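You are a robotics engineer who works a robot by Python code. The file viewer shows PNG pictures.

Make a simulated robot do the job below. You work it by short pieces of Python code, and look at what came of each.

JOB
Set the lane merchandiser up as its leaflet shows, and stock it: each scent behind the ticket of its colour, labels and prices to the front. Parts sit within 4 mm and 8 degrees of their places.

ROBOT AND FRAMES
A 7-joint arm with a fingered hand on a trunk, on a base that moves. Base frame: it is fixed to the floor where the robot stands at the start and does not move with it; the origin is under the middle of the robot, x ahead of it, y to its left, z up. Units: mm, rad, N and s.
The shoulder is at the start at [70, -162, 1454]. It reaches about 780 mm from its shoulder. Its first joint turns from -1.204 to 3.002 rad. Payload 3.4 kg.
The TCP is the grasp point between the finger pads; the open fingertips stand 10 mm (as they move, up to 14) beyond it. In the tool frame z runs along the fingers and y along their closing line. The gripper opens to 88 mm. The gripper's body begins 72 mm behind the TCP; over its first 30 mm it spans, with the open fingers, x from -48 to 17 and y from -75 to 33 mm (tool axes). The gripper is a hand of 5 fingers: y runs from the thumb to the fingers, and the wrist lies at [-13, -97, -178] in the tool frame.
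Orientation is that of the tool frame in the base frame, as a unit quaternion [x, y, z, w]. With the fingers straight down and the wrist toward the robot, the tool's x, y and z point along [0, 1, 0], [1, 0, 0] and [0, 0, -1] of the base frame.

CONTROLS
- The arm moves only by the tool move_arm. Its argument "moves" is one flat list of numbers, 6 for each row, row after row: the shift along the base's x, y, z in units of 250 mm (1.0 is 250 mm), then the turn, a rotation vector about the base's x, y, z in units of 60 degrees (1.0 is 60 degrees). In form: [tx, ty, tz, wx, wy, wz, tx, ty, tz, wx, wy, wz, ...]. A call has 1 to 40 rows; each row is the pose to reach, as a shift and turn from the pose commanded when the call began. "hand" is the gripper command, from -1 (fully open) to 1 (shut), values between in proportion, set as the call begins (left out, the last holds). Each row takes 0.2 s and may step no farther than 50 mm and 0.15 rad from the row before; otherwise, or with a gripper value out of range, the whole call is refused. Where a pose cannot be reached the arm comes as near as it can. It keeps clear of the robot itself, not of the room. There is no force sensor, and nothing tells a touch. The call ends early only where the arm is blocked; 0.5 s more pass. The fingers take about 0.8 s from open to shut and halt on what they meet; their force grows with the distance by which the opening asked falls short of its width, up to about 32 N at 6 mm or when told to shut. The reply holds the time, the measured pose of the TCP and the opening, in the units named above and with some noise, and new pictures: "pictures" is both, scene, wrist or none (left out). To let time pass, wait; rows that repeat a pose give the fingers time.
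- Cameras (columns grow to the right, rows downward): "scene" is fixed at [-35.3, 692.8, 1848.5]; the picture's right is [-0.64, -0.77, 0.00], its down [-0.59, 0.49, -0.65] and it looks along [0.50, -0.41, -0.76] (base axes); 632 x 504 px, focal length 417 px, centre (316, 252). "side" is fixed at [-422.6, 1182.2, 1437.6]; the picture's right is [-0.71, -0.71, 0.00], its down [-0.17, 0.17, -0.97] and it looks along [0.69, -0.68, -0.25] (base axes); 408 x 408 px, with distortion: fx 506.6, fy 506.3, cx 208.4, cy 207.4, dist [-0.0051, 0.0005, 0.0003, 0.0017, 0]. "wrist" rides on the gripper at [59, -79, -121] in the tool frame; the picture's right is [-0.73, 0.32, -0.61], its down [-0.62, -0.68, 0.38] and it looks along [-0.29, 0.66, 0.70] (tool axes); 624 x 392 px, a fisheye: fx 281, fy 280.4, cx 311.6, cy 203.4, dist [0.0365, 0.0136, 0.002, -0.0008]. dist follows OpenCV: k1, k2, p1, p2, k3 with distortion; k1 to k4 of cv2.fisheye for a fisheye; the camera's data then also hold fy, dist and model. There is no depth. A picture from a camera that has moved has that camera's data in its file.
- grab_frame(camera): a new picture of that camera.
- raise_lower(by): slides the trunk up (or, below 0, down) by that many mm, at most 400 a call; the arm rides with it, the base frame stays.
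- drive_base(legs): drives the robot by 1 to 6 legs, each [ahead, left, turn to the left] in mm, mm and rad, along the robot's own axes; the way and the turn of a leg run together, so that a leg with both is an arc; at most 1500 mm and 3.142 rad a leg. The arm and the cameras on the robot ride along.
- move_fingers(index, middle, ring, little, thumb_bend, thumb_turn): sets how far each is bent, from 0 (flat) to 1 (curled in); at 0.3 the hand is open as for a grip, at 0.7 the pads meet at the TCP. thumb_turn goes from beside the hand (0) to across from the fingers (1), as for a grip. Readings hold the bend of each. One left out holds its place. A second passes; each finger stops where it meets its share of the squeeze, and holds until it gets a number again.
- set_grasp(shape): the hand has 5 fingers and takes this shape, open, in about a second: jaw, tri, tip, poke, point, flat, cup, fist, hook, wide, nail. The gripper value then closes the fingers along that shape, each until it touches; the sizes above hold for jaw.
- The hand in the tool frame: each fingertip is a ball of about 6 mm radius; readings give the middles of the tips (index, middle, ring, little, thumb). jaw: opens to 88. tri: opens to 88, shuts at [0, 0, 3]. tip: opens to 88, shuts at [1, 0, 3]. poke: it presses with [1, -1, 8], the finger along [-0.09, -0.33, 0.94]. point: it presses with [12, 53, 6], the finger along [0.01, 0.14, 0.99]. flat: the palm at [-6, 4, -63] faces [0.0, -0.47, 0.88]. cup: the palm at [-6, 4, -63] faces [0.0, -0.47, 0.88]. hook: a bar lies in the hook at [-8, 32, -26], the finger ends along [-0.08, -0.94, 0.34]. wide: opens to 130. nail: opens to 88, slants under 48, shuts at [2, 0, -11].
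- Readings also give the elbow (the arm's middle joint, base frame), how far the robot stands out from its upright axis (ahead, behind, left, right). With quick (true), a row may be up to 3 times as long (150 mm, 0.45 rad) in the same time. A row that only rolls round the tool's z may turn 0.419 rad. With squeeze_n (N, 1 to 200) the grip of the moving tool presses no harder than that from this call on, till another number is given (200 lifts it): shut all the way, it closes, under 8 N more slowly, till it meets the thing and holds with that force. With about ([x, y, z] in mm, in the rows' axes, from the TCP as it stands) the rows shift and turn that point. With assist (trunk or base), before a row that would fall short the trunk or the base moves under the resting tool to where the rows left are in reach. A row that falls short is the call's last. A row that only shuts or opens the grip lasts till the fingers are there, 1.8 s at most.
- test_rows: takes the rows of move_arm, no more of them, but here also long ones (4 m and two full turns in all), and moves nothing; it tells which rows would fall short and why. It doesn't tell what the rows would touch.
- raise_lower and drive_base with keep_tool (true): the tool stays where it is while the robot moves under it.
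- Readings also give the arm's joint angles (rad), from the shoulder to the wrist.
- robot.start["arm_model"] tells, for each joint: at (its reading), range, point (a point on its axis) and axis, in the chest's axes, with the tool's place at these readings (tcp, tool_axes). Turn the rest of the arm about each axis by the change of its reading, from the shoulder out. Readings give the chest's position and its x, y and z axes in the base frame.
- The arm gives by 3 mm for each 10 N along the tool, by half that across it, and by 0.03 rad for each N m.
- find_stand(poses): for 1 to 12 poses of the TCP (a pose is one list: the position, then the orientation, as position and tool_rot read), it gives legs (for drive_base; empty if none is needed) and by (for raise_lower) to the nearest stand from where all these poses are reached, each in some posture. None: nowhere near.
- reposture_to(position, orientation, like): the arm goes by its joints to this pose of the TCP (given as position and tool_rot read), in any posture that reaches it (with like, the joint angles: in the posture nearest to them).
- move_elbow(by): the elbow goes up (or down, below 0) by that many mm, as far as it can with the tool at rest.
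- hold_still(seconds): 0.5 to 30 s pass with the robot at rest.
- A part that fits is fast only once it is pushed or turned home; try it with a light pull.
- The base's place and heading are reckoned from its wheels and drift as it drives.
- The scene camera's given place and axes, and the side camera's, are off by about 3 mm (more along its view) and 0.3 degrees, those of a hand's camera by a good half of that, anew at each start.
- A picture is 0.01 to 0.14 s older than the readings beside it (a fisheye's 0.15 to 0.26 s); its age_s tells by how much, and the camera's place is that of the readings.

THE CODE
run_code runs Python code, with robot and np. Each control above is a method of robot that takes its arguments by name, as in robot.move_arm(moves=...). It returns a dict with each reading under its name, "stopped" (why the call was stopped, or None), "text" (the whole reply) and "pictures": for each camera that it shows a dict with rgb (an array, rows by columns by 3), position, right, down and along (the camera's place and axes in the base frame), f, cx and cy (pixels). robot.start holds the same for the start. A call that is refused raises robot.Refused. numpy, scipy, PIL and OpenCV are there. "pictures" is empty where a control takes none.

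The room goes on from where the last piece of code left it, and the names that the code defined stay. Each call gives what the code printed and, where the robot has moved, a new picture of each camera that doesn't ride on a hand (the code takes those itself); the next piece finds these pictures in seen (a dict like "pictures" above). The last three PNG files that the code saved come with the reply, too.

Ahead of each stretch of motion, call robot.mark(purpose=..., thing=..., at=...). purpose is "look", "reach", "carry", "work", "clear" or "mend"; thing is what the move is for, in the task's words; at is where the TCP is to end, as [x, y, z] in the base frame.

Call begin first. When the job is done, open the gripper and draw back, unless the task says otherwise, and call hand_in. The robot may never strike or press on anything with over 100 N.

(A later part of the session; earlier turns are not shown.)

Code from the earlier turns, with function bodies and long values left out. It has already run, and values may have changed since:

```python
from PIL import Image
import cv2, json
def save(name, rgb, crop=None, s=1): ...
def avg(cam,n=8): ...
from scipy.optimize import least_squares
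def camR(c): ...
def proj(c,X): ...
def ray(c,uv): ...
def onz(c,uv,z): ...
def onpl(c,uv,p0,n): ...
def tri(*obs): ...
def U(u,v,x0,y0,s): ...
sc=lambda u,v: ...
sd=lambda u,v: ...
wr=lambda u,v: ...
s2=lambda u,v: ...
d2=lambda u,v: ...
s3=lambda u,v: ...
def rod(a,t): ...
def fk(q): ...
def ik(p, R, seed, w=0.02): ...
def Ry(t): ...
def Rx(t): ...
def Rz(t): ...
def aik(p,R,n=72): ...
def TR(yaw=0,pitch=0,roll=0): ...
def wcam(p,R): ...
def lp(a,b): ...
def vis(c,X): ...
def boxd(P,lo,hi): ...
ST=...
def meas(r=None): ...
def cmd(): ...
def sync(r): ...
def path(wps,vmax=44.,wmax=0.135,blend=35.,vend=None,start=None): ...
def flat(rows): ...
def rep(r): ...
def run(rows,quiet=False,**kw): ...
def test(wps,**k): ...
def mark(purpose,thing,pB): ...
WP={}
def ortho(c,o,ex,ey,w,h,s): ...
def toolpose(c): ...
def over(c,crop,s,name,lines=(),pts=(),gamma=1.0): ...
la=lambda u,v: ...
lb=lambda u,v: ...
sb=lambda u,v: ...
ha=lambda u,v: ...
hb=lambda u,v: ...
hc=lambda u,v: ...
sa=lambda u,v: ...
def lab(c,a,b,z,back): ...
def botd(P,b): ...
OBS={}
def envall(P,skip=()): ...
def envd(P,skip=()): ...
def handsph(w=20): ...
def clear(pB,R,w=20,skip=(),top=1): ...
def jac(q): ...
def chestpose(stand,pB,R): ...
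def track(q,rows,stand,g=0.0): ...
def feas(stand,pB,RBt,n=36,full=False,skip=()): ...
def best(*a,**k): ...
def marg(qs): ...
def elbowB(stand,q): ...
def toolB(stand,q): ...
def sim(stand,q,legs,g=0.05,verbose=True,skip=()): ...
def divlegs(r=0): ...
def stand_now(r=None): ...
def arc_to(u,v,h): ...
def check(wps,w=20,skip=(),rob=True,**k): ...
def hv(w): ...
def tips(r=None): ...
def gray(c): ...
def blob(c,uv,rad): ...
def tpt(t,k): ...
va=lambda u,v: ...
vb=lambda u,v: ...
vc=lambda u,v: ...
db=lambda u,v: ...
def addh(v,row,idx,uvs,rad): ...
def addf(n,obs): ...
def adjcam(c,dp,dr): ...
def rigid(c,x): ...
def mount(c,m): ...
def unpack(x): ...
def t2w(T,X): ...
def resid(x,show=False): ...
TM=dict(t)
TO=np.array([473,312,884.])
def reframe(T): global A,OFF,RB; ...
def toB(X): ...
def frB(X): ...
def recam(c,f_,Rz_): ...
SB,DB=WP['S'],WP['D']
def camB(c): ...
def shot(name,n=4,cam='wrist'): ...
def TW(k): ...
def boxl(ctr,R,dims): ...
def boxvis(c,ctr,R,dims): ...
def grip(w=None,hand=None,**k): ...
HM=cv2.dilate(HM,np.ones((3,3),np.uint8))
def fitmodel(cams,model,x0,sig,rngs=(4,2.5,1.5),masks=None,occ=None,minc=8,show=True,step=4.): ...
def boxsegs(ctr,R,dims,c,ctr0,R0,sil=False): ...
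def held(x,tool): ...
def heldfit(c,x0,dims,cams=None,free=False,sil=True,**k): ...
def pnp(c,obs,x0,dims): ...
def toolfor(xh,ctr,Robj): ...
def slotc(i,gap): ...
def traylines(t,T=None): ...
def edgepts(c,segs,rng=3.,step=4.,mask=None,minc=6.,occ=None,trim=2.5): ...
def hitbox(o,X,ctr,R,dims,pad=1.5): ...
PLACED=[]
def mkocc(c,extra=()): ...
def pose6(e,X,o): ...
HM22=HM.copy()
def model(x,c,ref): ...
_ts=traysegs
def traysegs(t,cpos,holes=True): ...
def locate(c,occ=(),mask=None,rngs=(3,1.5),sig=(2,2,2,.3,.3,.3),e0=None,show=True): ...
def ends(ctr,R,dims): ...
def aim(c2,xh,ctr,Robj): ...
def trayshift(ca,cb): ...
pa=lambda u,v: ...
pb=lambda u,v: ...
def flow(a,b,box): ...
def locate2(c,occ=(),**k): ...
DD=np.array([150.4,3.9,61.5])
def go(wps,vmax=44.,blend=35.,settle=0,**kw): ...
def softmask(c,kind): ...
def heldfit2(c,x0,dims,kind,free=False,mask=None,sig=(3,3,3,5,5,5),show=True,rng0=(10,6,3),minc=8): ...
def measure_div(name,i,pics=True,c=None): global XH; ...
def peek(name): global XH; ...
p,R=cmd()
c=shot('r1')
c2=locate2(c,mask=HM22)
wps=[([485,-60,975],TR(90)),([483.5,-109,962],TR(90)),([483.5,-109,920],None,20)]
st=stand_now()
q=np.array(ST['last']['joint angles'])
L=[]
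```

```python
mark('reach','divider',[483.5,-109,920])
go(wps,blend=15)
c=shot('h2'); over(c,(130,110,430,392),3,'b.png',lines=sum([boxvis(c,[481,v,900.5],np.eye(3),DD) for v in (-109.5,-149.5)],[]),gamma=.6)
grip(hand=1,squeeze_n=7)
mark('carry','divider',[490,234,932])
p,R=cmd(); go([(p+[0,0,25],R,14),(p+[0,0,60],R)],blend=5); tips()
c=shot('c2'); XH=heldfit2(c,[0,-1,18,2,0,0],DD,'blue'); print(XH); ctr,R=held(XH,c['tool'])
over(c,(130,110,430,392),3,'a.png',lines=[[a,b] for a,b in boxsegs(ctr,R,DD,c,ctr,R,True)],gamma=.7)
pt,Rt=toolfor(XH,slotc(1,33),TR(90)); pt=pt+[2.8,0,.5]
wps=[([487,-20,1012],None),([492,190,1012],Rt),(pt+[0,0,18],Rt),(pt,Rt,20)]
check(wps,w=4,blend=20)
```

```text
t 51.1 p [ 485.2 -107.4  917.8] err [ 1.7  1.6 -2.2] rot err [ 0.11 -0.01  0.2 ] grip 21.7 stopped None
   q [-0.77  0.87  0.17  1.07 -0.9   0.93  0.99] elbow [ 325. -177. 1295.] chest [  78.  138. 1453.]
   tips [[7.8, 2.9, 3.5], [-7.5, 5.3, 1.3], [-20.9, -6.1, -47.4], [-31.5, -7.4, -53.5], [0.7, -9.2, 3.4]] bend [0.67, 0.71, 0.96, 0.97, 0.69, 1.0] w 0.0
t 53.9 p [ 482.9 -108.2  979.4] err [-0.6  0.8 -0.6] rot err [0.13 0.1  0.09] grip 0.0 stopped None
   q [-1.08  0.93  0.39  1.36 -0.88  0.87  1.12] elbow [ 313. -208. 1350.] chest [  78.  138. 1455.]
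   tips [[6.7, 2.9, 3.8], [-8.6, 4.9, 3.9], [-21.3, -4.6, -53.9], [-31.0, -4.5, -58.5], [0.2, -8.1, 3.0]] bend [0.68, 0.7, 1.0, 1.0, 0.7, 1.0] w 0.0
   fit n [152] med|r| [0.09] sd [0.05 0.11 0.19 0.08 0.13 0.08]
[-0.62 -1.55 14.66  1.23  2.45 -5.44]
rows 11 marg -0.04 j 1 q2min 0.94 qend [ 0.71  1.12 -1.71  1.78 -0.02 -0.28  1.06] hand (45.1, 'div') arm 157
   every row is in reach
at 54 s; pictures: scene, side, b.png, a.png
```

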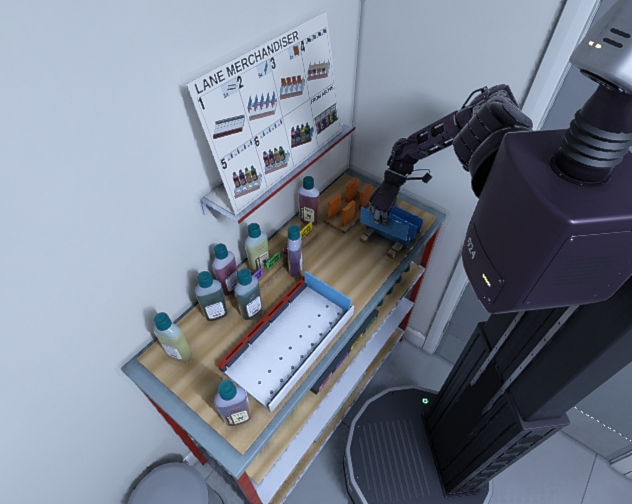

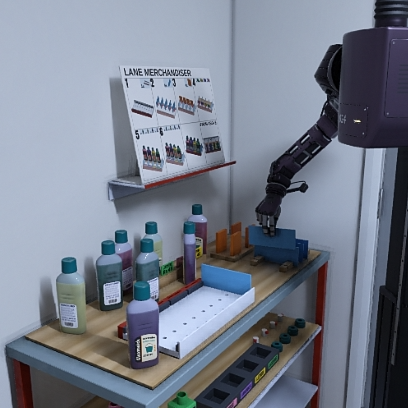

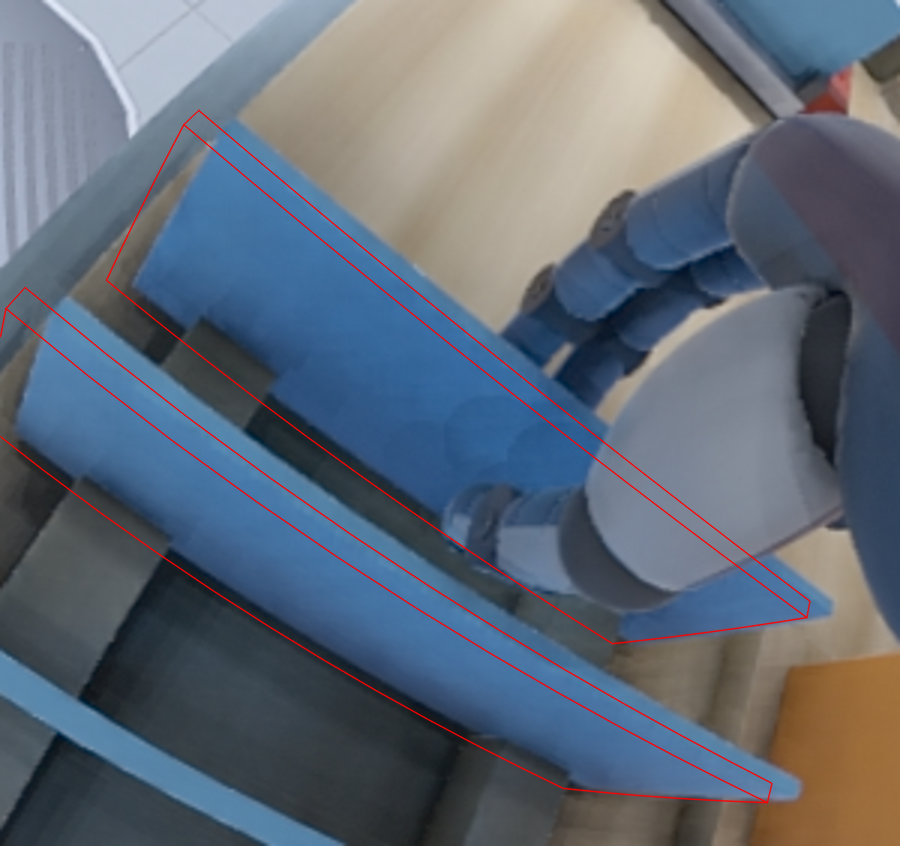

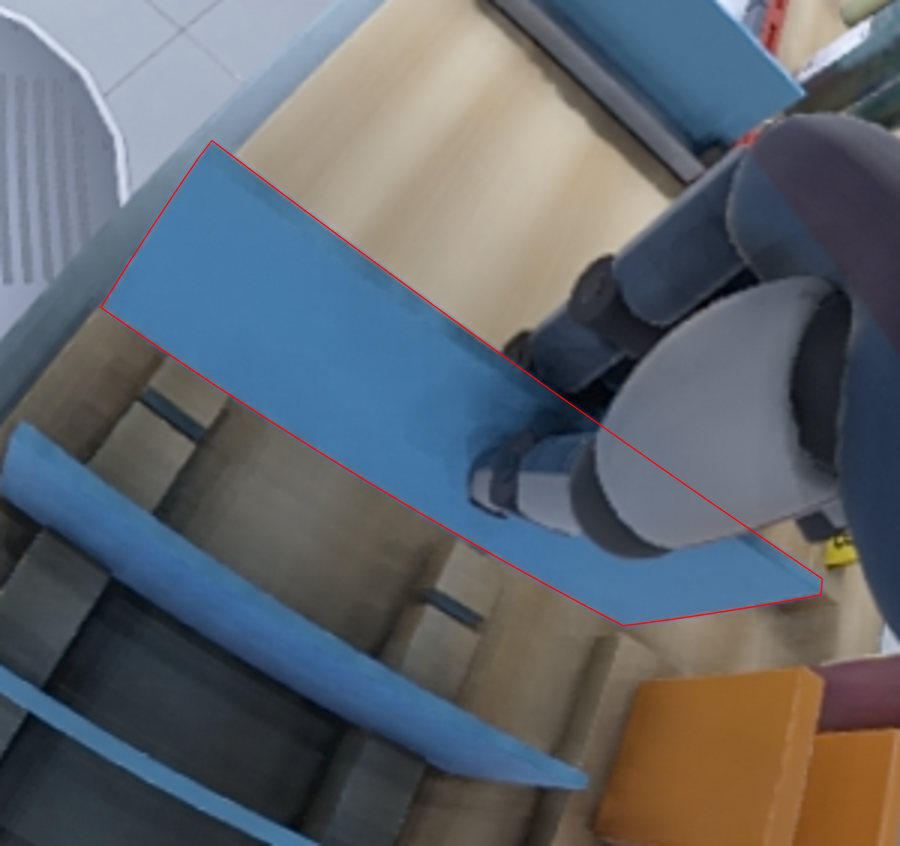

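```python
def diverr(c2,i):
    ctr,R=held(XH,c2['tool']); e=ends(ctr,R,DD); sc_=slotc(i,0)
    return e[0]-[TO[0]+TM['a5'],sc_[1],TO[2]],e[1]-[TO[0]+TM['a2'],sc_[1],TO[2]]
def div_near(i,tag,yaw=90):
    c2=measure_div(tag+'a',i,False)
    pt,Rt=aim(c2,XH,slotc(i,17.5)+[.8,0,0],TR(yaw))
    go([(pt+[.8,0,11],Rt,7),(pt,Rt,6)],blend=2,settle=2)
    return measure_div(tag+'b',i)
go(wps,blend=20,settle=2); tips()
c2=div_near(1,'d1')
```

```text
t 57.3 p [490.8 236.5 960. ] err [ 0.3  1.5 -2.9] rot err [-0.01 -0.21  0.24] grip 0.0 stopped None
   q [-0.22  0.68 -0.22  1.77 -2.25  0.76  2.57] elbow [ 351.  -78. 1210.] chest [  78.  139. 1453.]
   tips [[6.7, 2.9, 3.8], [-8.6, 4.9, 3.9], [-21.3, -4.6, -53.9], [-31.0, -4.5, -58.5], [0.2, -8.1, 3.0]] bend [0.68, 0.7, 1.0, 1.0, 0.7, 1.0] w 0.0
   fit n [147] med|r| [0.1] sd [0.05 0.14 0.25 0.1  0.15 0.09]
   fit n [286] med|r| [0.16] sd [0.25 0.13 0.2  0.04 0.07 0.02]
   tray seen off by [ 2.48  0.96  0.18 -0.12 -0.11  0.04]
   XH [-0.27 -1.69 14.91  2.52  2.88 -5.11] | rear [ 1.04 -0.55 31.4 ] front [-1.04 -0.93 30.37] lean -1.18 | tool-cmd [-2.27 -0.02 -2.35] [ 0.08 -0.1   0.22]
t 58.3 p [490.5 237.4 948.5] err [-0.5  2.5 -1.1] rot err [ 0.05 -0.01  0.24] grip 0.0 stopped None
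   q [-0.22  0.66 -0.24  1.72 -2.21  0.71  2.51] elbow [ 348.  -75. 1206.] chest [  78.  139. 1453.]
   fit n [146] med|r| [0.1] sd [0.06 0.15 0.25 0.1  0.17 0.1 ]
   fit n [284] med|r| [0.15] sd [0.21 0.12 0.18 0.03 0.06 0.02]
   tray seen off by [ 1.71  0.42 -1.15 -0.16 -0.18  0.02]
   XH [-0.37 -1.59 14.92  2.65  2.61 -5.09] | rear [ 1.1   1.19 19.01] front [-0.97  0.95 18.97] lean -0.02 | tool-cmd [-3.03  0.93 -0.85] [0.2  0.17 0.15]
at 58 s; pictures: scene, side, a.png
```

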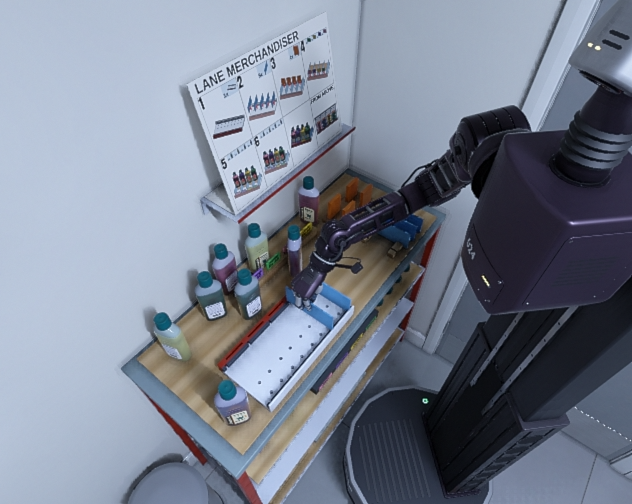

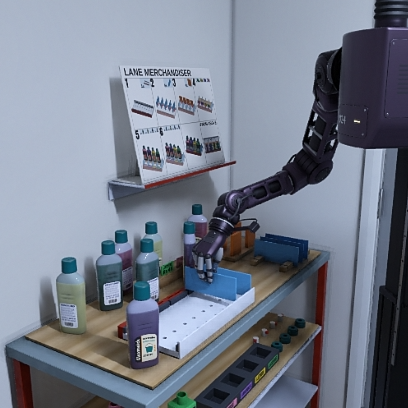

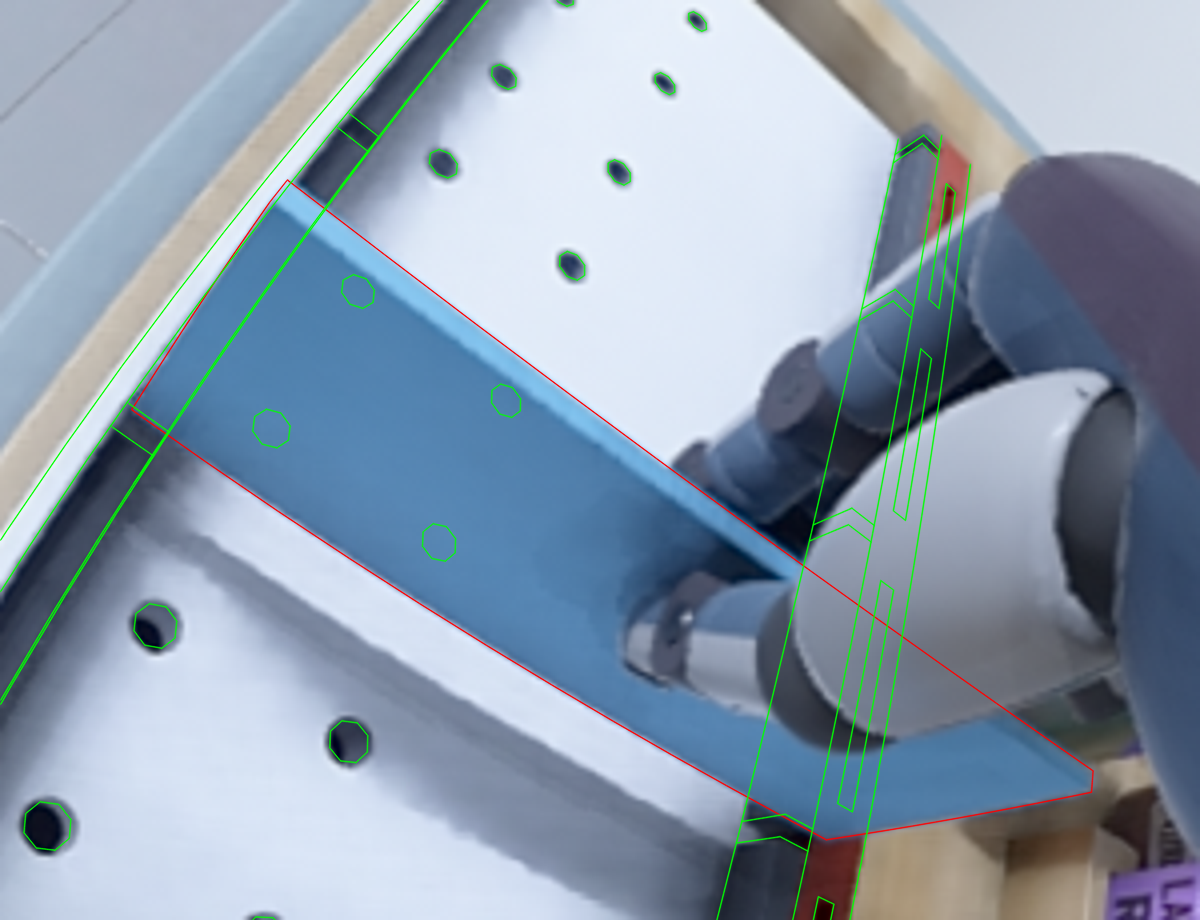

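```python
def div_in(c2,i,tag,yaw=90):
    pt,Rt=aim(c2,XH,slotc(i,16.5)+[0,.25,0],TR(yaw))
    run([(pt-[0,0,d],Rt) for d in (0,2,5,8.5,8.5,8.5)],quiet=True)
    x0=XH.copy(); c2=measure_div(tag+'c',i,True); r_,f_=diverr(c2,i)
    return c2,max(r_[2],f_[2])<11.8 and np.abs(XH-x0)[3:].max()<1.5,(r_[2]+f_[2])/2
c2,ok,zb=div_in(c2,1,'d1')
if ok:
    p,R=cmd(); p=p-[0,0,zb]; mark('work','divider',p)
    run([(p+[0,0,d],R) for d in (4,0,-3,-3)]); sA=shot('sa',6,'side')
    run([(p+[0,0,d],R) for d in (1,5,5,5)]); sB=shot('sb',6,'side')
    uv=proj(DB,slotc(1,0)+[-70,0,28]).round().astype(int); print(uv,flow(sA,sB,(uv[0]-7,uv[1]-6,uv[0]+7,uv[1]+6)))
    c2=measure_div('d1e',1,False)
```

```text
fit n [140] med|r| [0.12] sd [0.11 0.19 0.31 0.13 0.25 0.14]
   fit n [279] med|r| [0.17] sd [0.18 0.11 0.17 0.03 0.06 0.02]
   tray seen off by [ 0.86  1.09  0.28 -0.19 -0.06 -0.04]
   XH [ 0.7  -2.06 14.15  2.37  3.31 -5.16] | rear [ 0.43 -0.5   8.94] front [-1.66 -0.7   7.02] lean 0.26 | tool-cmd [-2.1   0.35 -1.58] [ 0.16  0.22 -0.02]
t 60.5 p [490.3 236.  929. ] err [-0.6  2.   1.4] rot err [ 0.25 -0.13 -0.08] grip 0.0 stopped None
   q [-0.2   0.64 -0.26  1.63 -2.17  0.65  2.43] elbow [ 348.  -68. 1201.] chest [  76.  139. 1454.]
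t 61.4 p [491.2 234.1 935.5] err [ 0.3  0.1 -0.1] rot err [0.04 0.01 0.15] grip 0.0 stopped None
   q [-0.2   0.66 -0.27  1.66 -2.18  0.66  2.48] elbow [ 348.  -74. 1204.] chest [  78.  140. 1455.]
Traceback (most recent call last):
  File "code63", line 12, in <module>
    uv=proj(DB,slotc(1,0)+[-70,0,28]).round().astype(int); print(uv,flow(sA,sB,(uv[0]-7,uv[1]-6,uv[0]+7,uv[1]+6)))
                                                                    ~~~~^^^^^^^^^^^^^^^^^^^^^^^^^^^^^^^^^^^^^^^^^
  File "code47", line 4, in flow
    w=np.eye(2,3,dtype=np.float32); _,w=cv2.findTransformECC(A_,B_,w,cv2.MOTION_TRANSLATION,(3,100,1e-6),None,1); return w[:,2]
                                        ~~~~~~~~~~~~~~~~~~~~^^^^^^^^^^^^^^^^^^^^^^^^^^^^^^^^^^^^^^^^^^^^^^^^^^^^
cv2.error: OpenCV(4.12.0) /io/opencv/modules/video/src/ecc.cpp:589: error: (-7:Iterations do not converge) The algorithm stopped before its convergence. The correlation is going to be minimized. Images may be uncorrelated or non-overlapped in function 'findTransformECC'
at 61 s; pictures: scene, side, a.png
```

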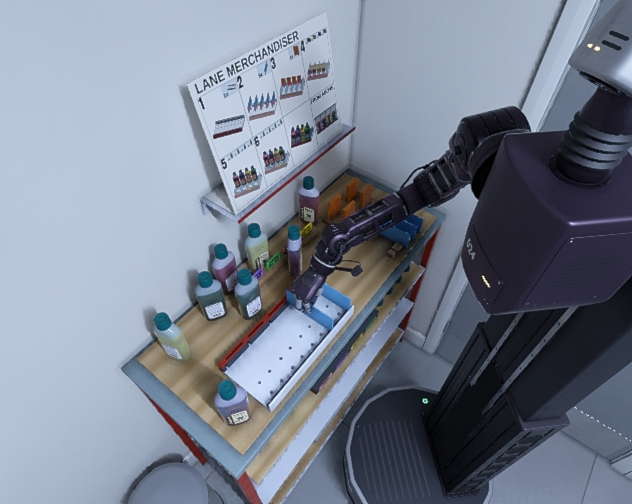

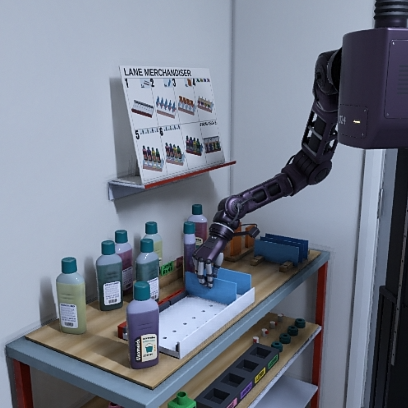

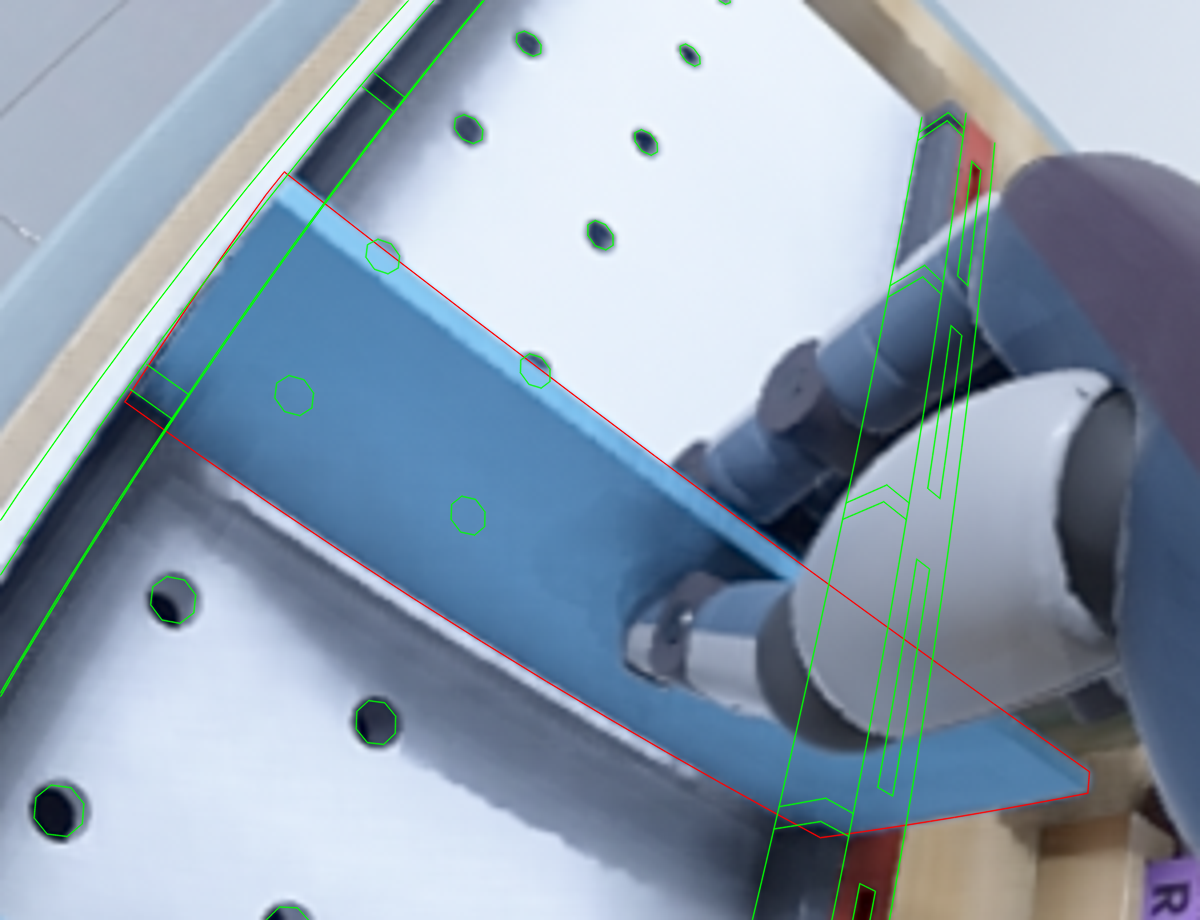

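```python
a=np.hstack([over(k,(180,255,260,320),9,'b.png',gamma=.9) for k in (sA,sB)]); Image.fromarray(a).save('b.png')
c2=measure_div('d1e',1,False)
```

```text
fit n [137] med|r| [0.11] sd [0.07 0.16 0.27 0.11 0.21 0.11]
   fit n [282] med|r| [0.18] sd [0.18 0.11 0.17 0.03 0.06 0.02]
   tray seen off by [ 2.09  1.46  1.01 -0.21 -0.07  0.  ]
   XH [ 0.87 -2.59 13.47  1.73  4.09 -5.64] | rear [-0.42 -1.73  7.64] front [-2.55 -0.43  3.9 ] lean 0.93 | tool-cmd [-2.36  0.06 -1.46] [0.16 0.17 0.02]
at 61 s; pictures: b.png
```

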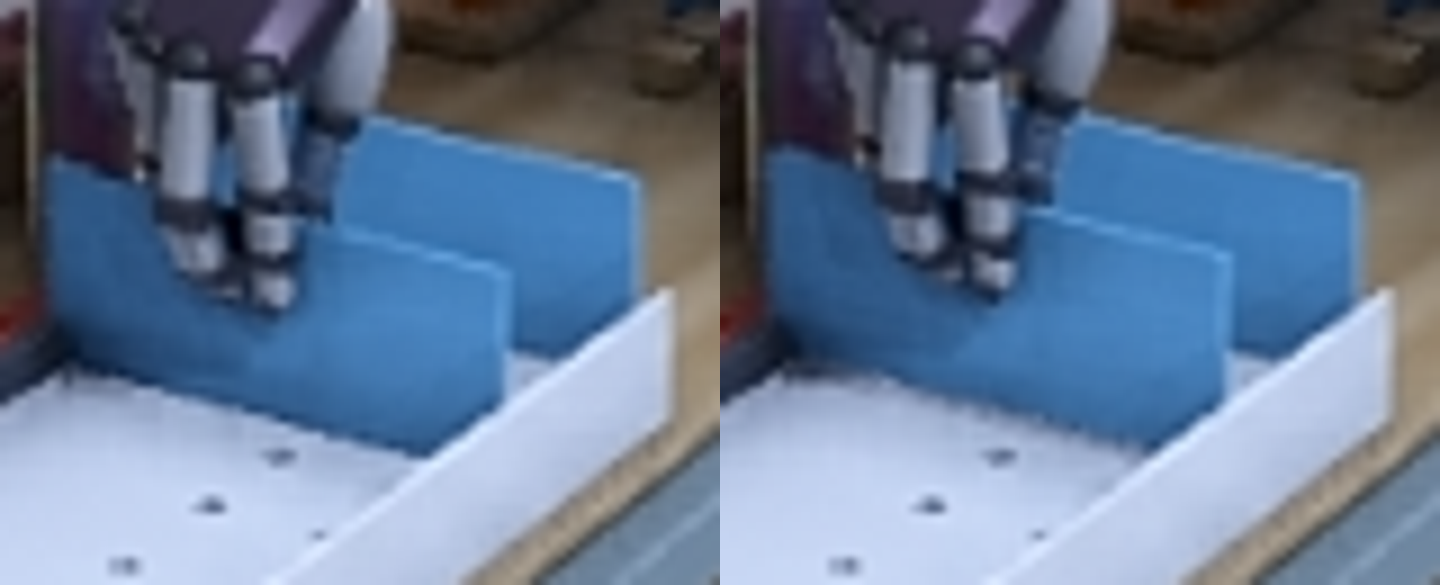

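```python
run([(p+[0,0,d],R) for d in (1,-2)],quiet=True)
def div_release(i,nxt):
    p,R=cmd(); mark('clear','divider',p+[0,0,45]); grip(22)
    PLACED.append((slotc(i,0),np.eye(3),DD)); v=slotc(i,0)[1]; OBS['d%d'%i]=((413,v-2,884),(565,v+2,946))
    return p,R
p,R=div_release(1,None)
wps=[(p+[0,0,48],R,30),([490,100,982],TR(90)),([484,-110,970],TR(90)),([483.5,-148.5,958],TR(90)),([483.5,-148.5,922],None,20)]
check(wps,w=22,skip=('div','d1'),blend=15)
```

```text
tips [[6.9, 17.3, 2.3], [-7.2, 16.9, 3.0], [-20.6, -5.2, -47.1], [-29.6, -6.9, -51.9], [-0.1, -19.0, 1.8]] bend [0.6, 0.6, 0.96, 0.97, 0.59, 1.0] w 23.6
rows 14 marg 0.17 j 1 q2min 0.67 qend [-0.71  0.82  0.3   0.87 -1.    1.12  0.9 ] hand (25.3, 'd0') arm 140
   every row is in reach
at 64 s; pictures: scene, side
```

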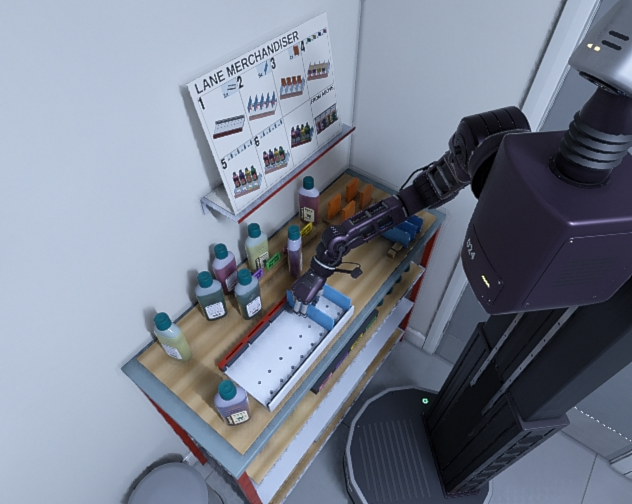

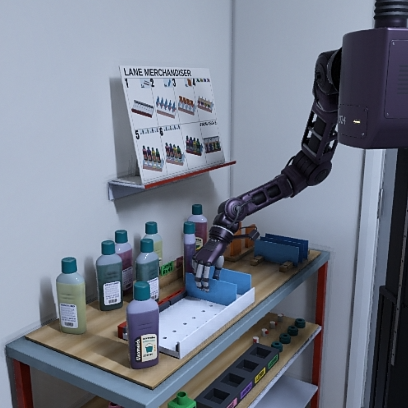

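```python
def div_pick(wps,i,tag,u_place=None):
    global XH
    mark('reach','divider',wps[-1][0]); go(wps,blend=15)
    grip(hand=1,squeeze_n=7)
    mark('carry','divider',slotc(i,0)+[0,0,16])
    p,R=cmd(); go([(p+[0,0,25],R,14),(p+[0,0,60],R)],blend=5); tips()
    c=shot(tag); XH=heldfit2(c,[0,-1,16,2,1,-3],DD,'blue'); print(XH); ctr,R=held(XH,c['tool'])
    over(c,(130,110,430,392),3,'a.png',lines=[[a,b] for a,b in boxsegs(ctr,R,DD,c,ctr,R,True)],gamma=.7)
def div_carry(i):
    pt,Rt=toolfor(XH,slotc(i,33),TR(90)); pt=pt+[2.6,0,1.5]; p,R=cmd()
    return [([487,p[1]+70,1010],None),([492,pt[1]-40,1014],Rt),(pt+[0,0,18],Rt),(pt,Rt,20)]
div_pick(wps,2,'c3')
wps=div_carry(2); check(wps,w=4,blend=20)
```

```text
t 67.5 p [ 482.5 -146.9  921. ] err [-1.   1.6 -1. ] rot err [ 0.11 -0.01 -0.14] grip 23.6 stopped None
   q [-0.71  0.8   0.35  0.89 -1.06  1.13  0.92] elbow [ 316. -167. 1280.] chest [  78.  138. 1453.]
   tips [[7.9, 4.0, 2.8], [-7.2, 4.4, 3.9], [-21.4, -6.4, -48.7], [-29.8, -6.9, -55.7], [0.0, -7.9, 2.0]] bend [0.7, 0.7, 0.97, 0.99, 0.68, 1.0] w 0.0
t 70.5 p [ 483.3 -149.6  981.5] err [-0.2 -1.1 -0.5] rot err [ 0.11 -0.01 -0.14] grip 0.0 stopped None
   q [-1.    0.83  0.53  1.2  -1.02  1.09  1.08] elbow [ 295. -202. 1325.] chest [  78.  137. 1455.]
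   tips [[6.8, 4.9, 2.6], [-6.8, 2.9, 4.6], [-20.4, -5.5, -54.8], [-31.4, -4.8, -58.8], [0.6, -8.0, 3.0]] bend [0.7, 0.71, 1.0, 1.0, 0.69, 1.0] w 0.0
   fit n [169] med|r| [0.09] sd [0.08 0.11 0.16 0.08 0.14 0.1 ]
[-1.91 -2.06 17.39  3.11 -0.51  6.78]
rows 14 marg 0.04 j 1 q2min 0.71 qend [ 0.15  0.71 -0.58  1.6  -2.03  0.76  2.47] hand (46.4, 'div') arm 143
   every row is in reach
at 71 s; pictures: scene, side, a.png
```

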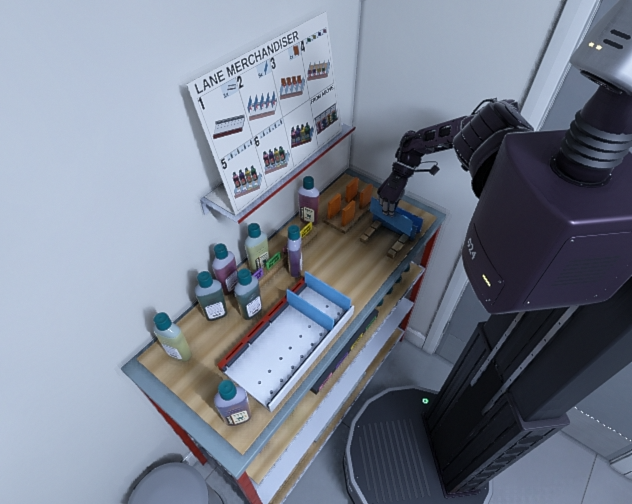

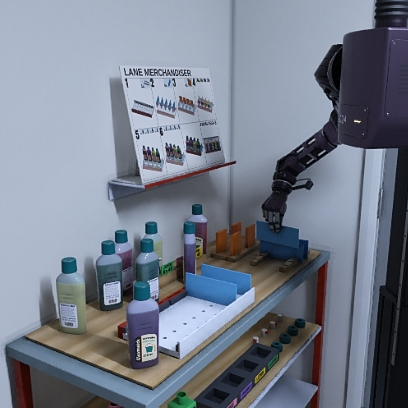

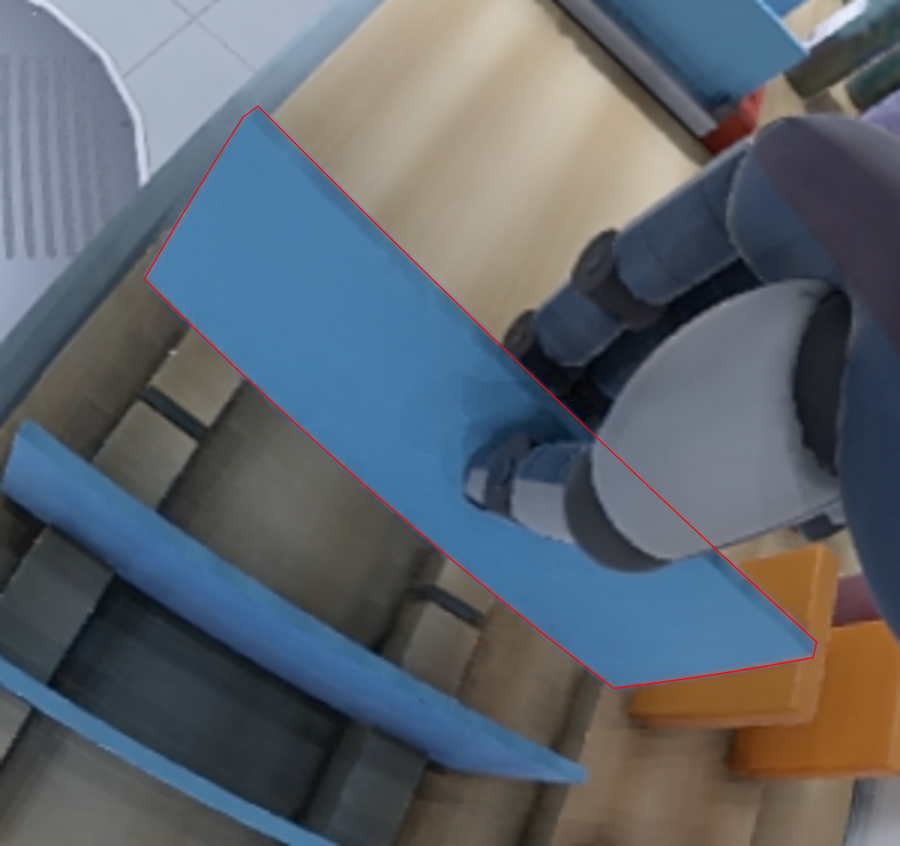

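```python
def div_place(i,tag,wps):
    go(wps,blend=20,settle=2)
    c2=div_near(i,tag); r_,f_=diverr(c2,i)
    if max(abs(r_[1]),abs(f_[1]))>2.5 or min(r_[2],f_[2])<14.5 or abs(r_[2]-f_[2])>2.5: print('not aligned'); return False
    c2,ok,zb=div_in(c2,i,tag)
    if not ok: print('not in'); return False
    p,R=cmd(); p=p-[0,0,zb]; mark('work','divider',p)
    run([(p+[0,0,d],R) for d in (4,0,-2.5)]); return True
ok=div_place(2,'d2',wps); print(ok)
```

```text
t 74.4 p [491.  313.5 964.6] err [ 1.5  0.6 -2.2] rot err [-0.06  0.   -0.22] grip 0.0 stopped None
   q [ 0.04  0.53 -0.3   1.59 -2.12  0.96  2.31] elbow [ 371.   -4. 1184.] chest [  78.  138. 1453.]
   fit n [165] med|r| [0.09] sd [0.06 0.11 0.18 0.09 0.13 0.1 ]
   fit n [170] med|r| [0.2] sd [0.56 0.29 0.35 0.08 0.15 0.03]
   tray seen off by [-0.83  0.22  2.27 -0.47 -0.34  0.04]
   XH [-2.32 -2.34 18.34  5.6  -1.23  4.15] | rear [ 6.71 -3.88 28.75] front [ 4.49  2.51 30.56] lean -2.0 | tool-cmd [ 2.23  0.44 -3.89] [ 0.41  0.21 -0.19]
t 76.0 p [484.9 311.  954. ] err [-0.4 -0.9 -0.7] rot err [-0.11  0.05  0.13] grip 0.0 stopped None
   q [ 0.    0.51 -0.28  1.57 -2.1   0.9   2.29] elbow [ 360.   -8. 1181.] chest [  78.  138. 1453.]
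   fit n [165] med|r| [0.09] sd [0.05 0.11 0.17 0.09 0.13 0.1 ]
   fit n [173] med|r| [0.3] sd [0.58 0.29 0.44 0.09 0.17 0.04]
   tray seen off by [-0.47  1.72  0.5  -0.26 -0.39 -0.34]
   XH [-1.64 -2.27 18.25  5.08  1.32  3.85] | rear [-3.59 -2.44 23.41] front [-5.86  0.19 16.21] lean -0.01 | tool-cmd [-1.08 -0.58 -1.72] [0.02 0.4  0.4 ]
not aligned
False
at 76 s; pictures: scene, side, a.png
```

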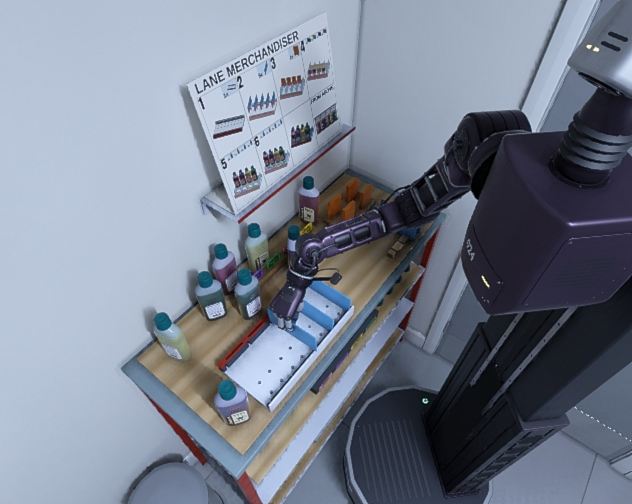

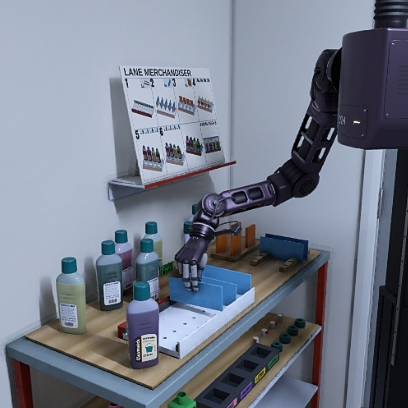

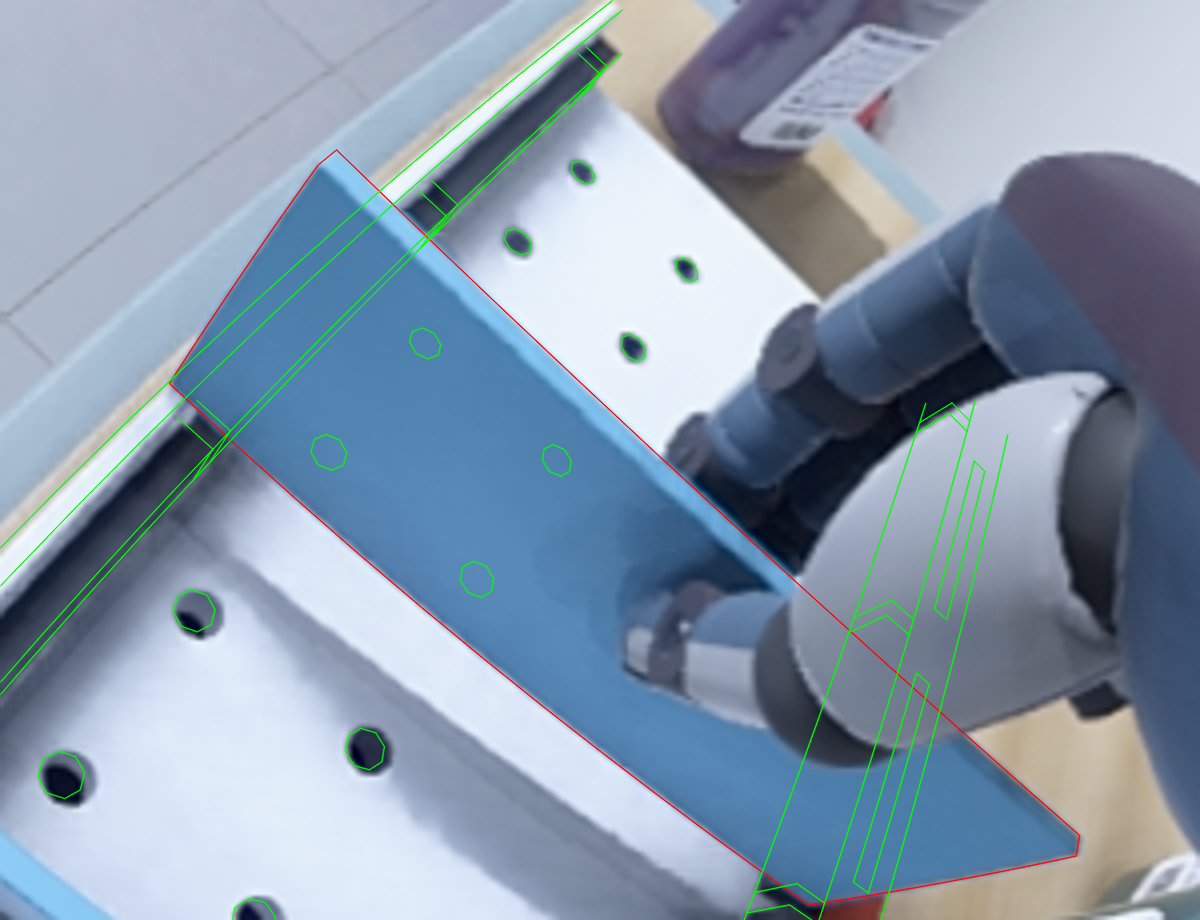

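```python
def traysegs(t,cpos,holes=True):
    S=_ts(t,cpos,holes); cp=cpos-TO
    if cp[0]>-56: S.pop(1)
    return S
def holeobs(c,e,occ,mask):
    o=c['position']; oc=mkocc(c,occ); out=[]
    for r_ in (0,1):
        if r_==1 and o[0]-TO[0]<-90: continue
        for i in range(8):
            X0=TW(('hole',r_,i)); X=pose6(e,X0,o); uv=proj(c,X)
            if not(12<uv[0]<612 and 12<uv[1]<380) or np.hypot(uv[0]-311.6,uv[1]-203.4)>325: continue
            ring=X+6.5*np.array([[1,0,0],[-1,0,0],[0,1,0],[0,-1,0]]); ru=proj(c,ring); ri=np.clip(ru.round().astype(int),0,[623,391])
            if mask[ri[:,1],ri[:,0]].any() or any(oc(x) for x in ring) or (r_,i) in FILLED: continue
            rad=np.linalg.norm(ru-uv,axis=1).mean()*4.2/6.5
            # matched filter for a dark disc
            g=np.log(gray(c)+10).astype(np.float32); k=cv2.GaussianBlur(g,(0,0),rad*.6)-cv2.GaussianBlur(g,(0,0),rad*1.4)
            x0,y0=np.round(uv).astype(int); w=7; sub=k[max(y0-w,0):y0+w+1,max(x0-w,0):x0+w+1]; j=np.unravel_index(sub.argmin(),sub.shape)
            b=blob(c,[max(x0-w,0)+j[1],max(y0-w,0)+j[0]],rad)
            if b is not None and .6<b[1]/rad<1.4: out.append((X0,b[0]))
    return out
FILLED=set()
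def locate2(c,occ=(),mask=None,e0=(1.8,1,0,-.15,-.05,0),sig=(2,2,2,.15,.15,.15),show=True):
    mask=HM if mask is None else mask; e0=np.array(e0,float); o=c['position'].copy(); sig=np.array(sig,float)
    H=holeobs(c,e0,occ,mask); e=e0.copy()
    if len(H)>=2:
        X=np.array([h[0] for h in H]); uv=np.array([h[1] for h in H])
        s=least_squares(lambda e:np.concatenate([(proj(c,pose6(e,X,o))-uv).ravel()/.5,(e-e0)/sig]),e0,loss='soft_l1'); e=s.x
        if show: print('   holes',len(H),'rms',np.sqrt((s.fun[:-6]**2).mean()).round(2)*.5,e)
    return locate(c,occ,mask=mask,rngs=(2,1.5,1.5),sig=sig,e0=e,show=show)
X1=XH.copy()
XH=np.array([-2.32,-2.34,18.34,5.6,-1.23,4.15]); measure_div('d2a',2,False,WP['d2a'])
XH=X1; c2=measure_div('d2b',2,True,WP['d2b'])
```

```text
fit n [165] med|r| [0.09] sd [0.06 0.11 0.18 0.09 0.13 0.1 ]
   holes 9 rms 0.14 [ 1.98  0.27 -0.63 -0.13 -0.05  0.04]
   fit n [172] med|r| [0.17] sd [0.37 0.23 0.26 0.07 0.1  0.04]
   tray seen off by [ 1.57  0.13 -0.6  -0.07 -0.18  0.03]
   XH [-2.32 -2.34 18.34  5.6  -1.23  4.15] | rear [ 4.75 -4.99 30.95] front [ 2.52  1.46 33.12] lean -2.4 | tool-cmd [ 0.13 -0.3  -1.53] [ 0.01  0.05 -0.18]
   fit n [166] med|r| [0.09] sd [0.05 0.11 0.17 0.09 0.13 0.1 ]
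   holes 9 rms 0.17 [ 2.02  1.74 -0.89 -0.1  -0.05  0.05]
   fit n [153] med|r| [0.16] sd [0.36 0.2  0.29 0.06 0.11 0.04]
   tray seen off by [ 1.74  1.68 -0.78 -0.07 -0.17  0.01]
   XH [-1.64 -2.27 18.25  5.09  1.33  3.85] | rear [-4.64 -2.8  24.3 ] front [-6.88 -1.09 17.64] lean -0.19 | tool-cmd [-2.3  -1.22 -0.56] [-0.18  0.18  0.06]
at 76 s; pictures: a.png
```

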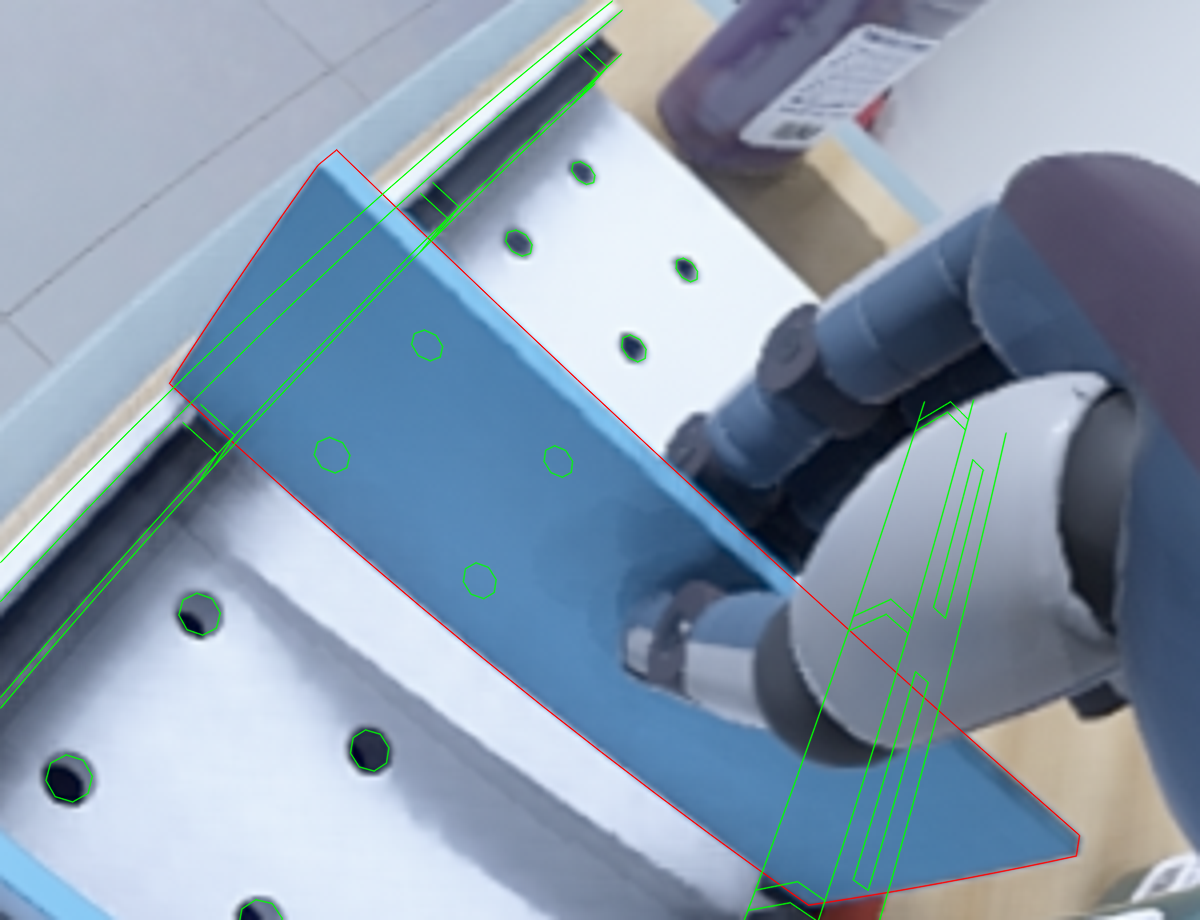

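```python
mark('mend','divider',cmd()[0]+[4,1,10])
XF=np.array([-2.2,-2.3,18.3,5.3,-.8,4.0]); pt,Rt=aim(c2,XF,slotc(2,29)+[1,0,0],TR(90)); p,R=cmd(); print(pt-p)
mark('carry','divider',slotc(2,0)+[0,0,18])
ok=div_place(2,'d2',[(p+[0,0,7],R,7),(pt,Rt,7)]); print(ok)
```

```text
[4.71 1.73 8.11]
t 77.0 p [491.7 314.2 962.4] err [ 1.6  0.5 -0.4] rot err [ 0.12 -0.   -0.05] grip 0.0 stopped None
   q [ 0.01  0.52 -0.27  1.59 -2.11  0.9   2.31] elbow [ 362.   -5. 1180.] chest [  78.  138. 1453.]
   fit n [163] med|r| [0.09] sd [0.06 0.12 0.18 0.09 0.13 0.11]
   holes 7 rms 0.15 [ 2.64  1.35  0.04 -0.09 -0.06  0.01]
   fit n [152] med|r| [0.18] sd [0.38 0.21 0.29 0.07 0.11 0.05]
   tray seen off by [ 2.44  1.15  0.03 -0.01 -0.16 -0.01]
   XH [-1.78 -2.13 18.29  4.81  0.55  4.39] | rear [ 1.62  2.43 30.12] front [-0.5   1.24 26.94] lean 0.68 | tool-cmd [-1.72  0.04 -1.07] [ 0.06  0.01 -0.07]
t 78.3 p [488.9 315.1 950.8] err [-0.4  2.7 -0.9] rot err [ 0.02 -0.15  0.12] grip 0.0 stopped None
   q [ 0.02  0.5  -0.28  1.56 -2.13  0.88  2.28] elbow [ 361.   -4. 1177.] chest [  78.  138. 1453.]
   fit n [160] med|r| [0.07] sd [0.06 0.12 0.19 0.09 0.14 0.11]
   holes 9 rms 0.165 [ 2.19  1.73 -0.52 -0.11 -0.05  0.08]
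   fit n [156] med|r| [0.2] sd [0.34 0.19 0.28 0.06 0.1  0.05]
   tray seen off by [ 1.94  1.8  -0.1  -0.14 -0.17  0.06]
   XH [-1.78 -2.12 18.3   4.79  0.54  4.42] | rear [ 2.01  0.81 18.2 ] front [-0.07  1.01 18.12] lean -0.03 | tool-cmd [-1.51  0.96 -0.39] [0.01 0.05 0.03]
   fit n [159] med|r| [0.09] sd [0.06 0.12 0.19 0.09 0.13 0.1 ]
   holes 9 rms 0.15 [ 1.93  0.71 -2.69 -0.12 -0.05  0.03]
   fit n [157] med|r| [0.18] sd [0.3  0.17 0.28 0.06 0.1  0.05]
   tray seen off by [ 1.58  0.71 -2.4  -0.13 -0.2  -0.  ]
   XH [-1.55 -1.72 18.1   3.29  3.87  4.69] | rear [ 0.1   0.17 12.17] front [-2.25  0.05  3.27] lean 1.35 | tool-cmd [-0.51 -0.26 -0.97] [-0.01  0.04  0.07]
not in
False
at 80 s; pictures: scene, side, a.png
```

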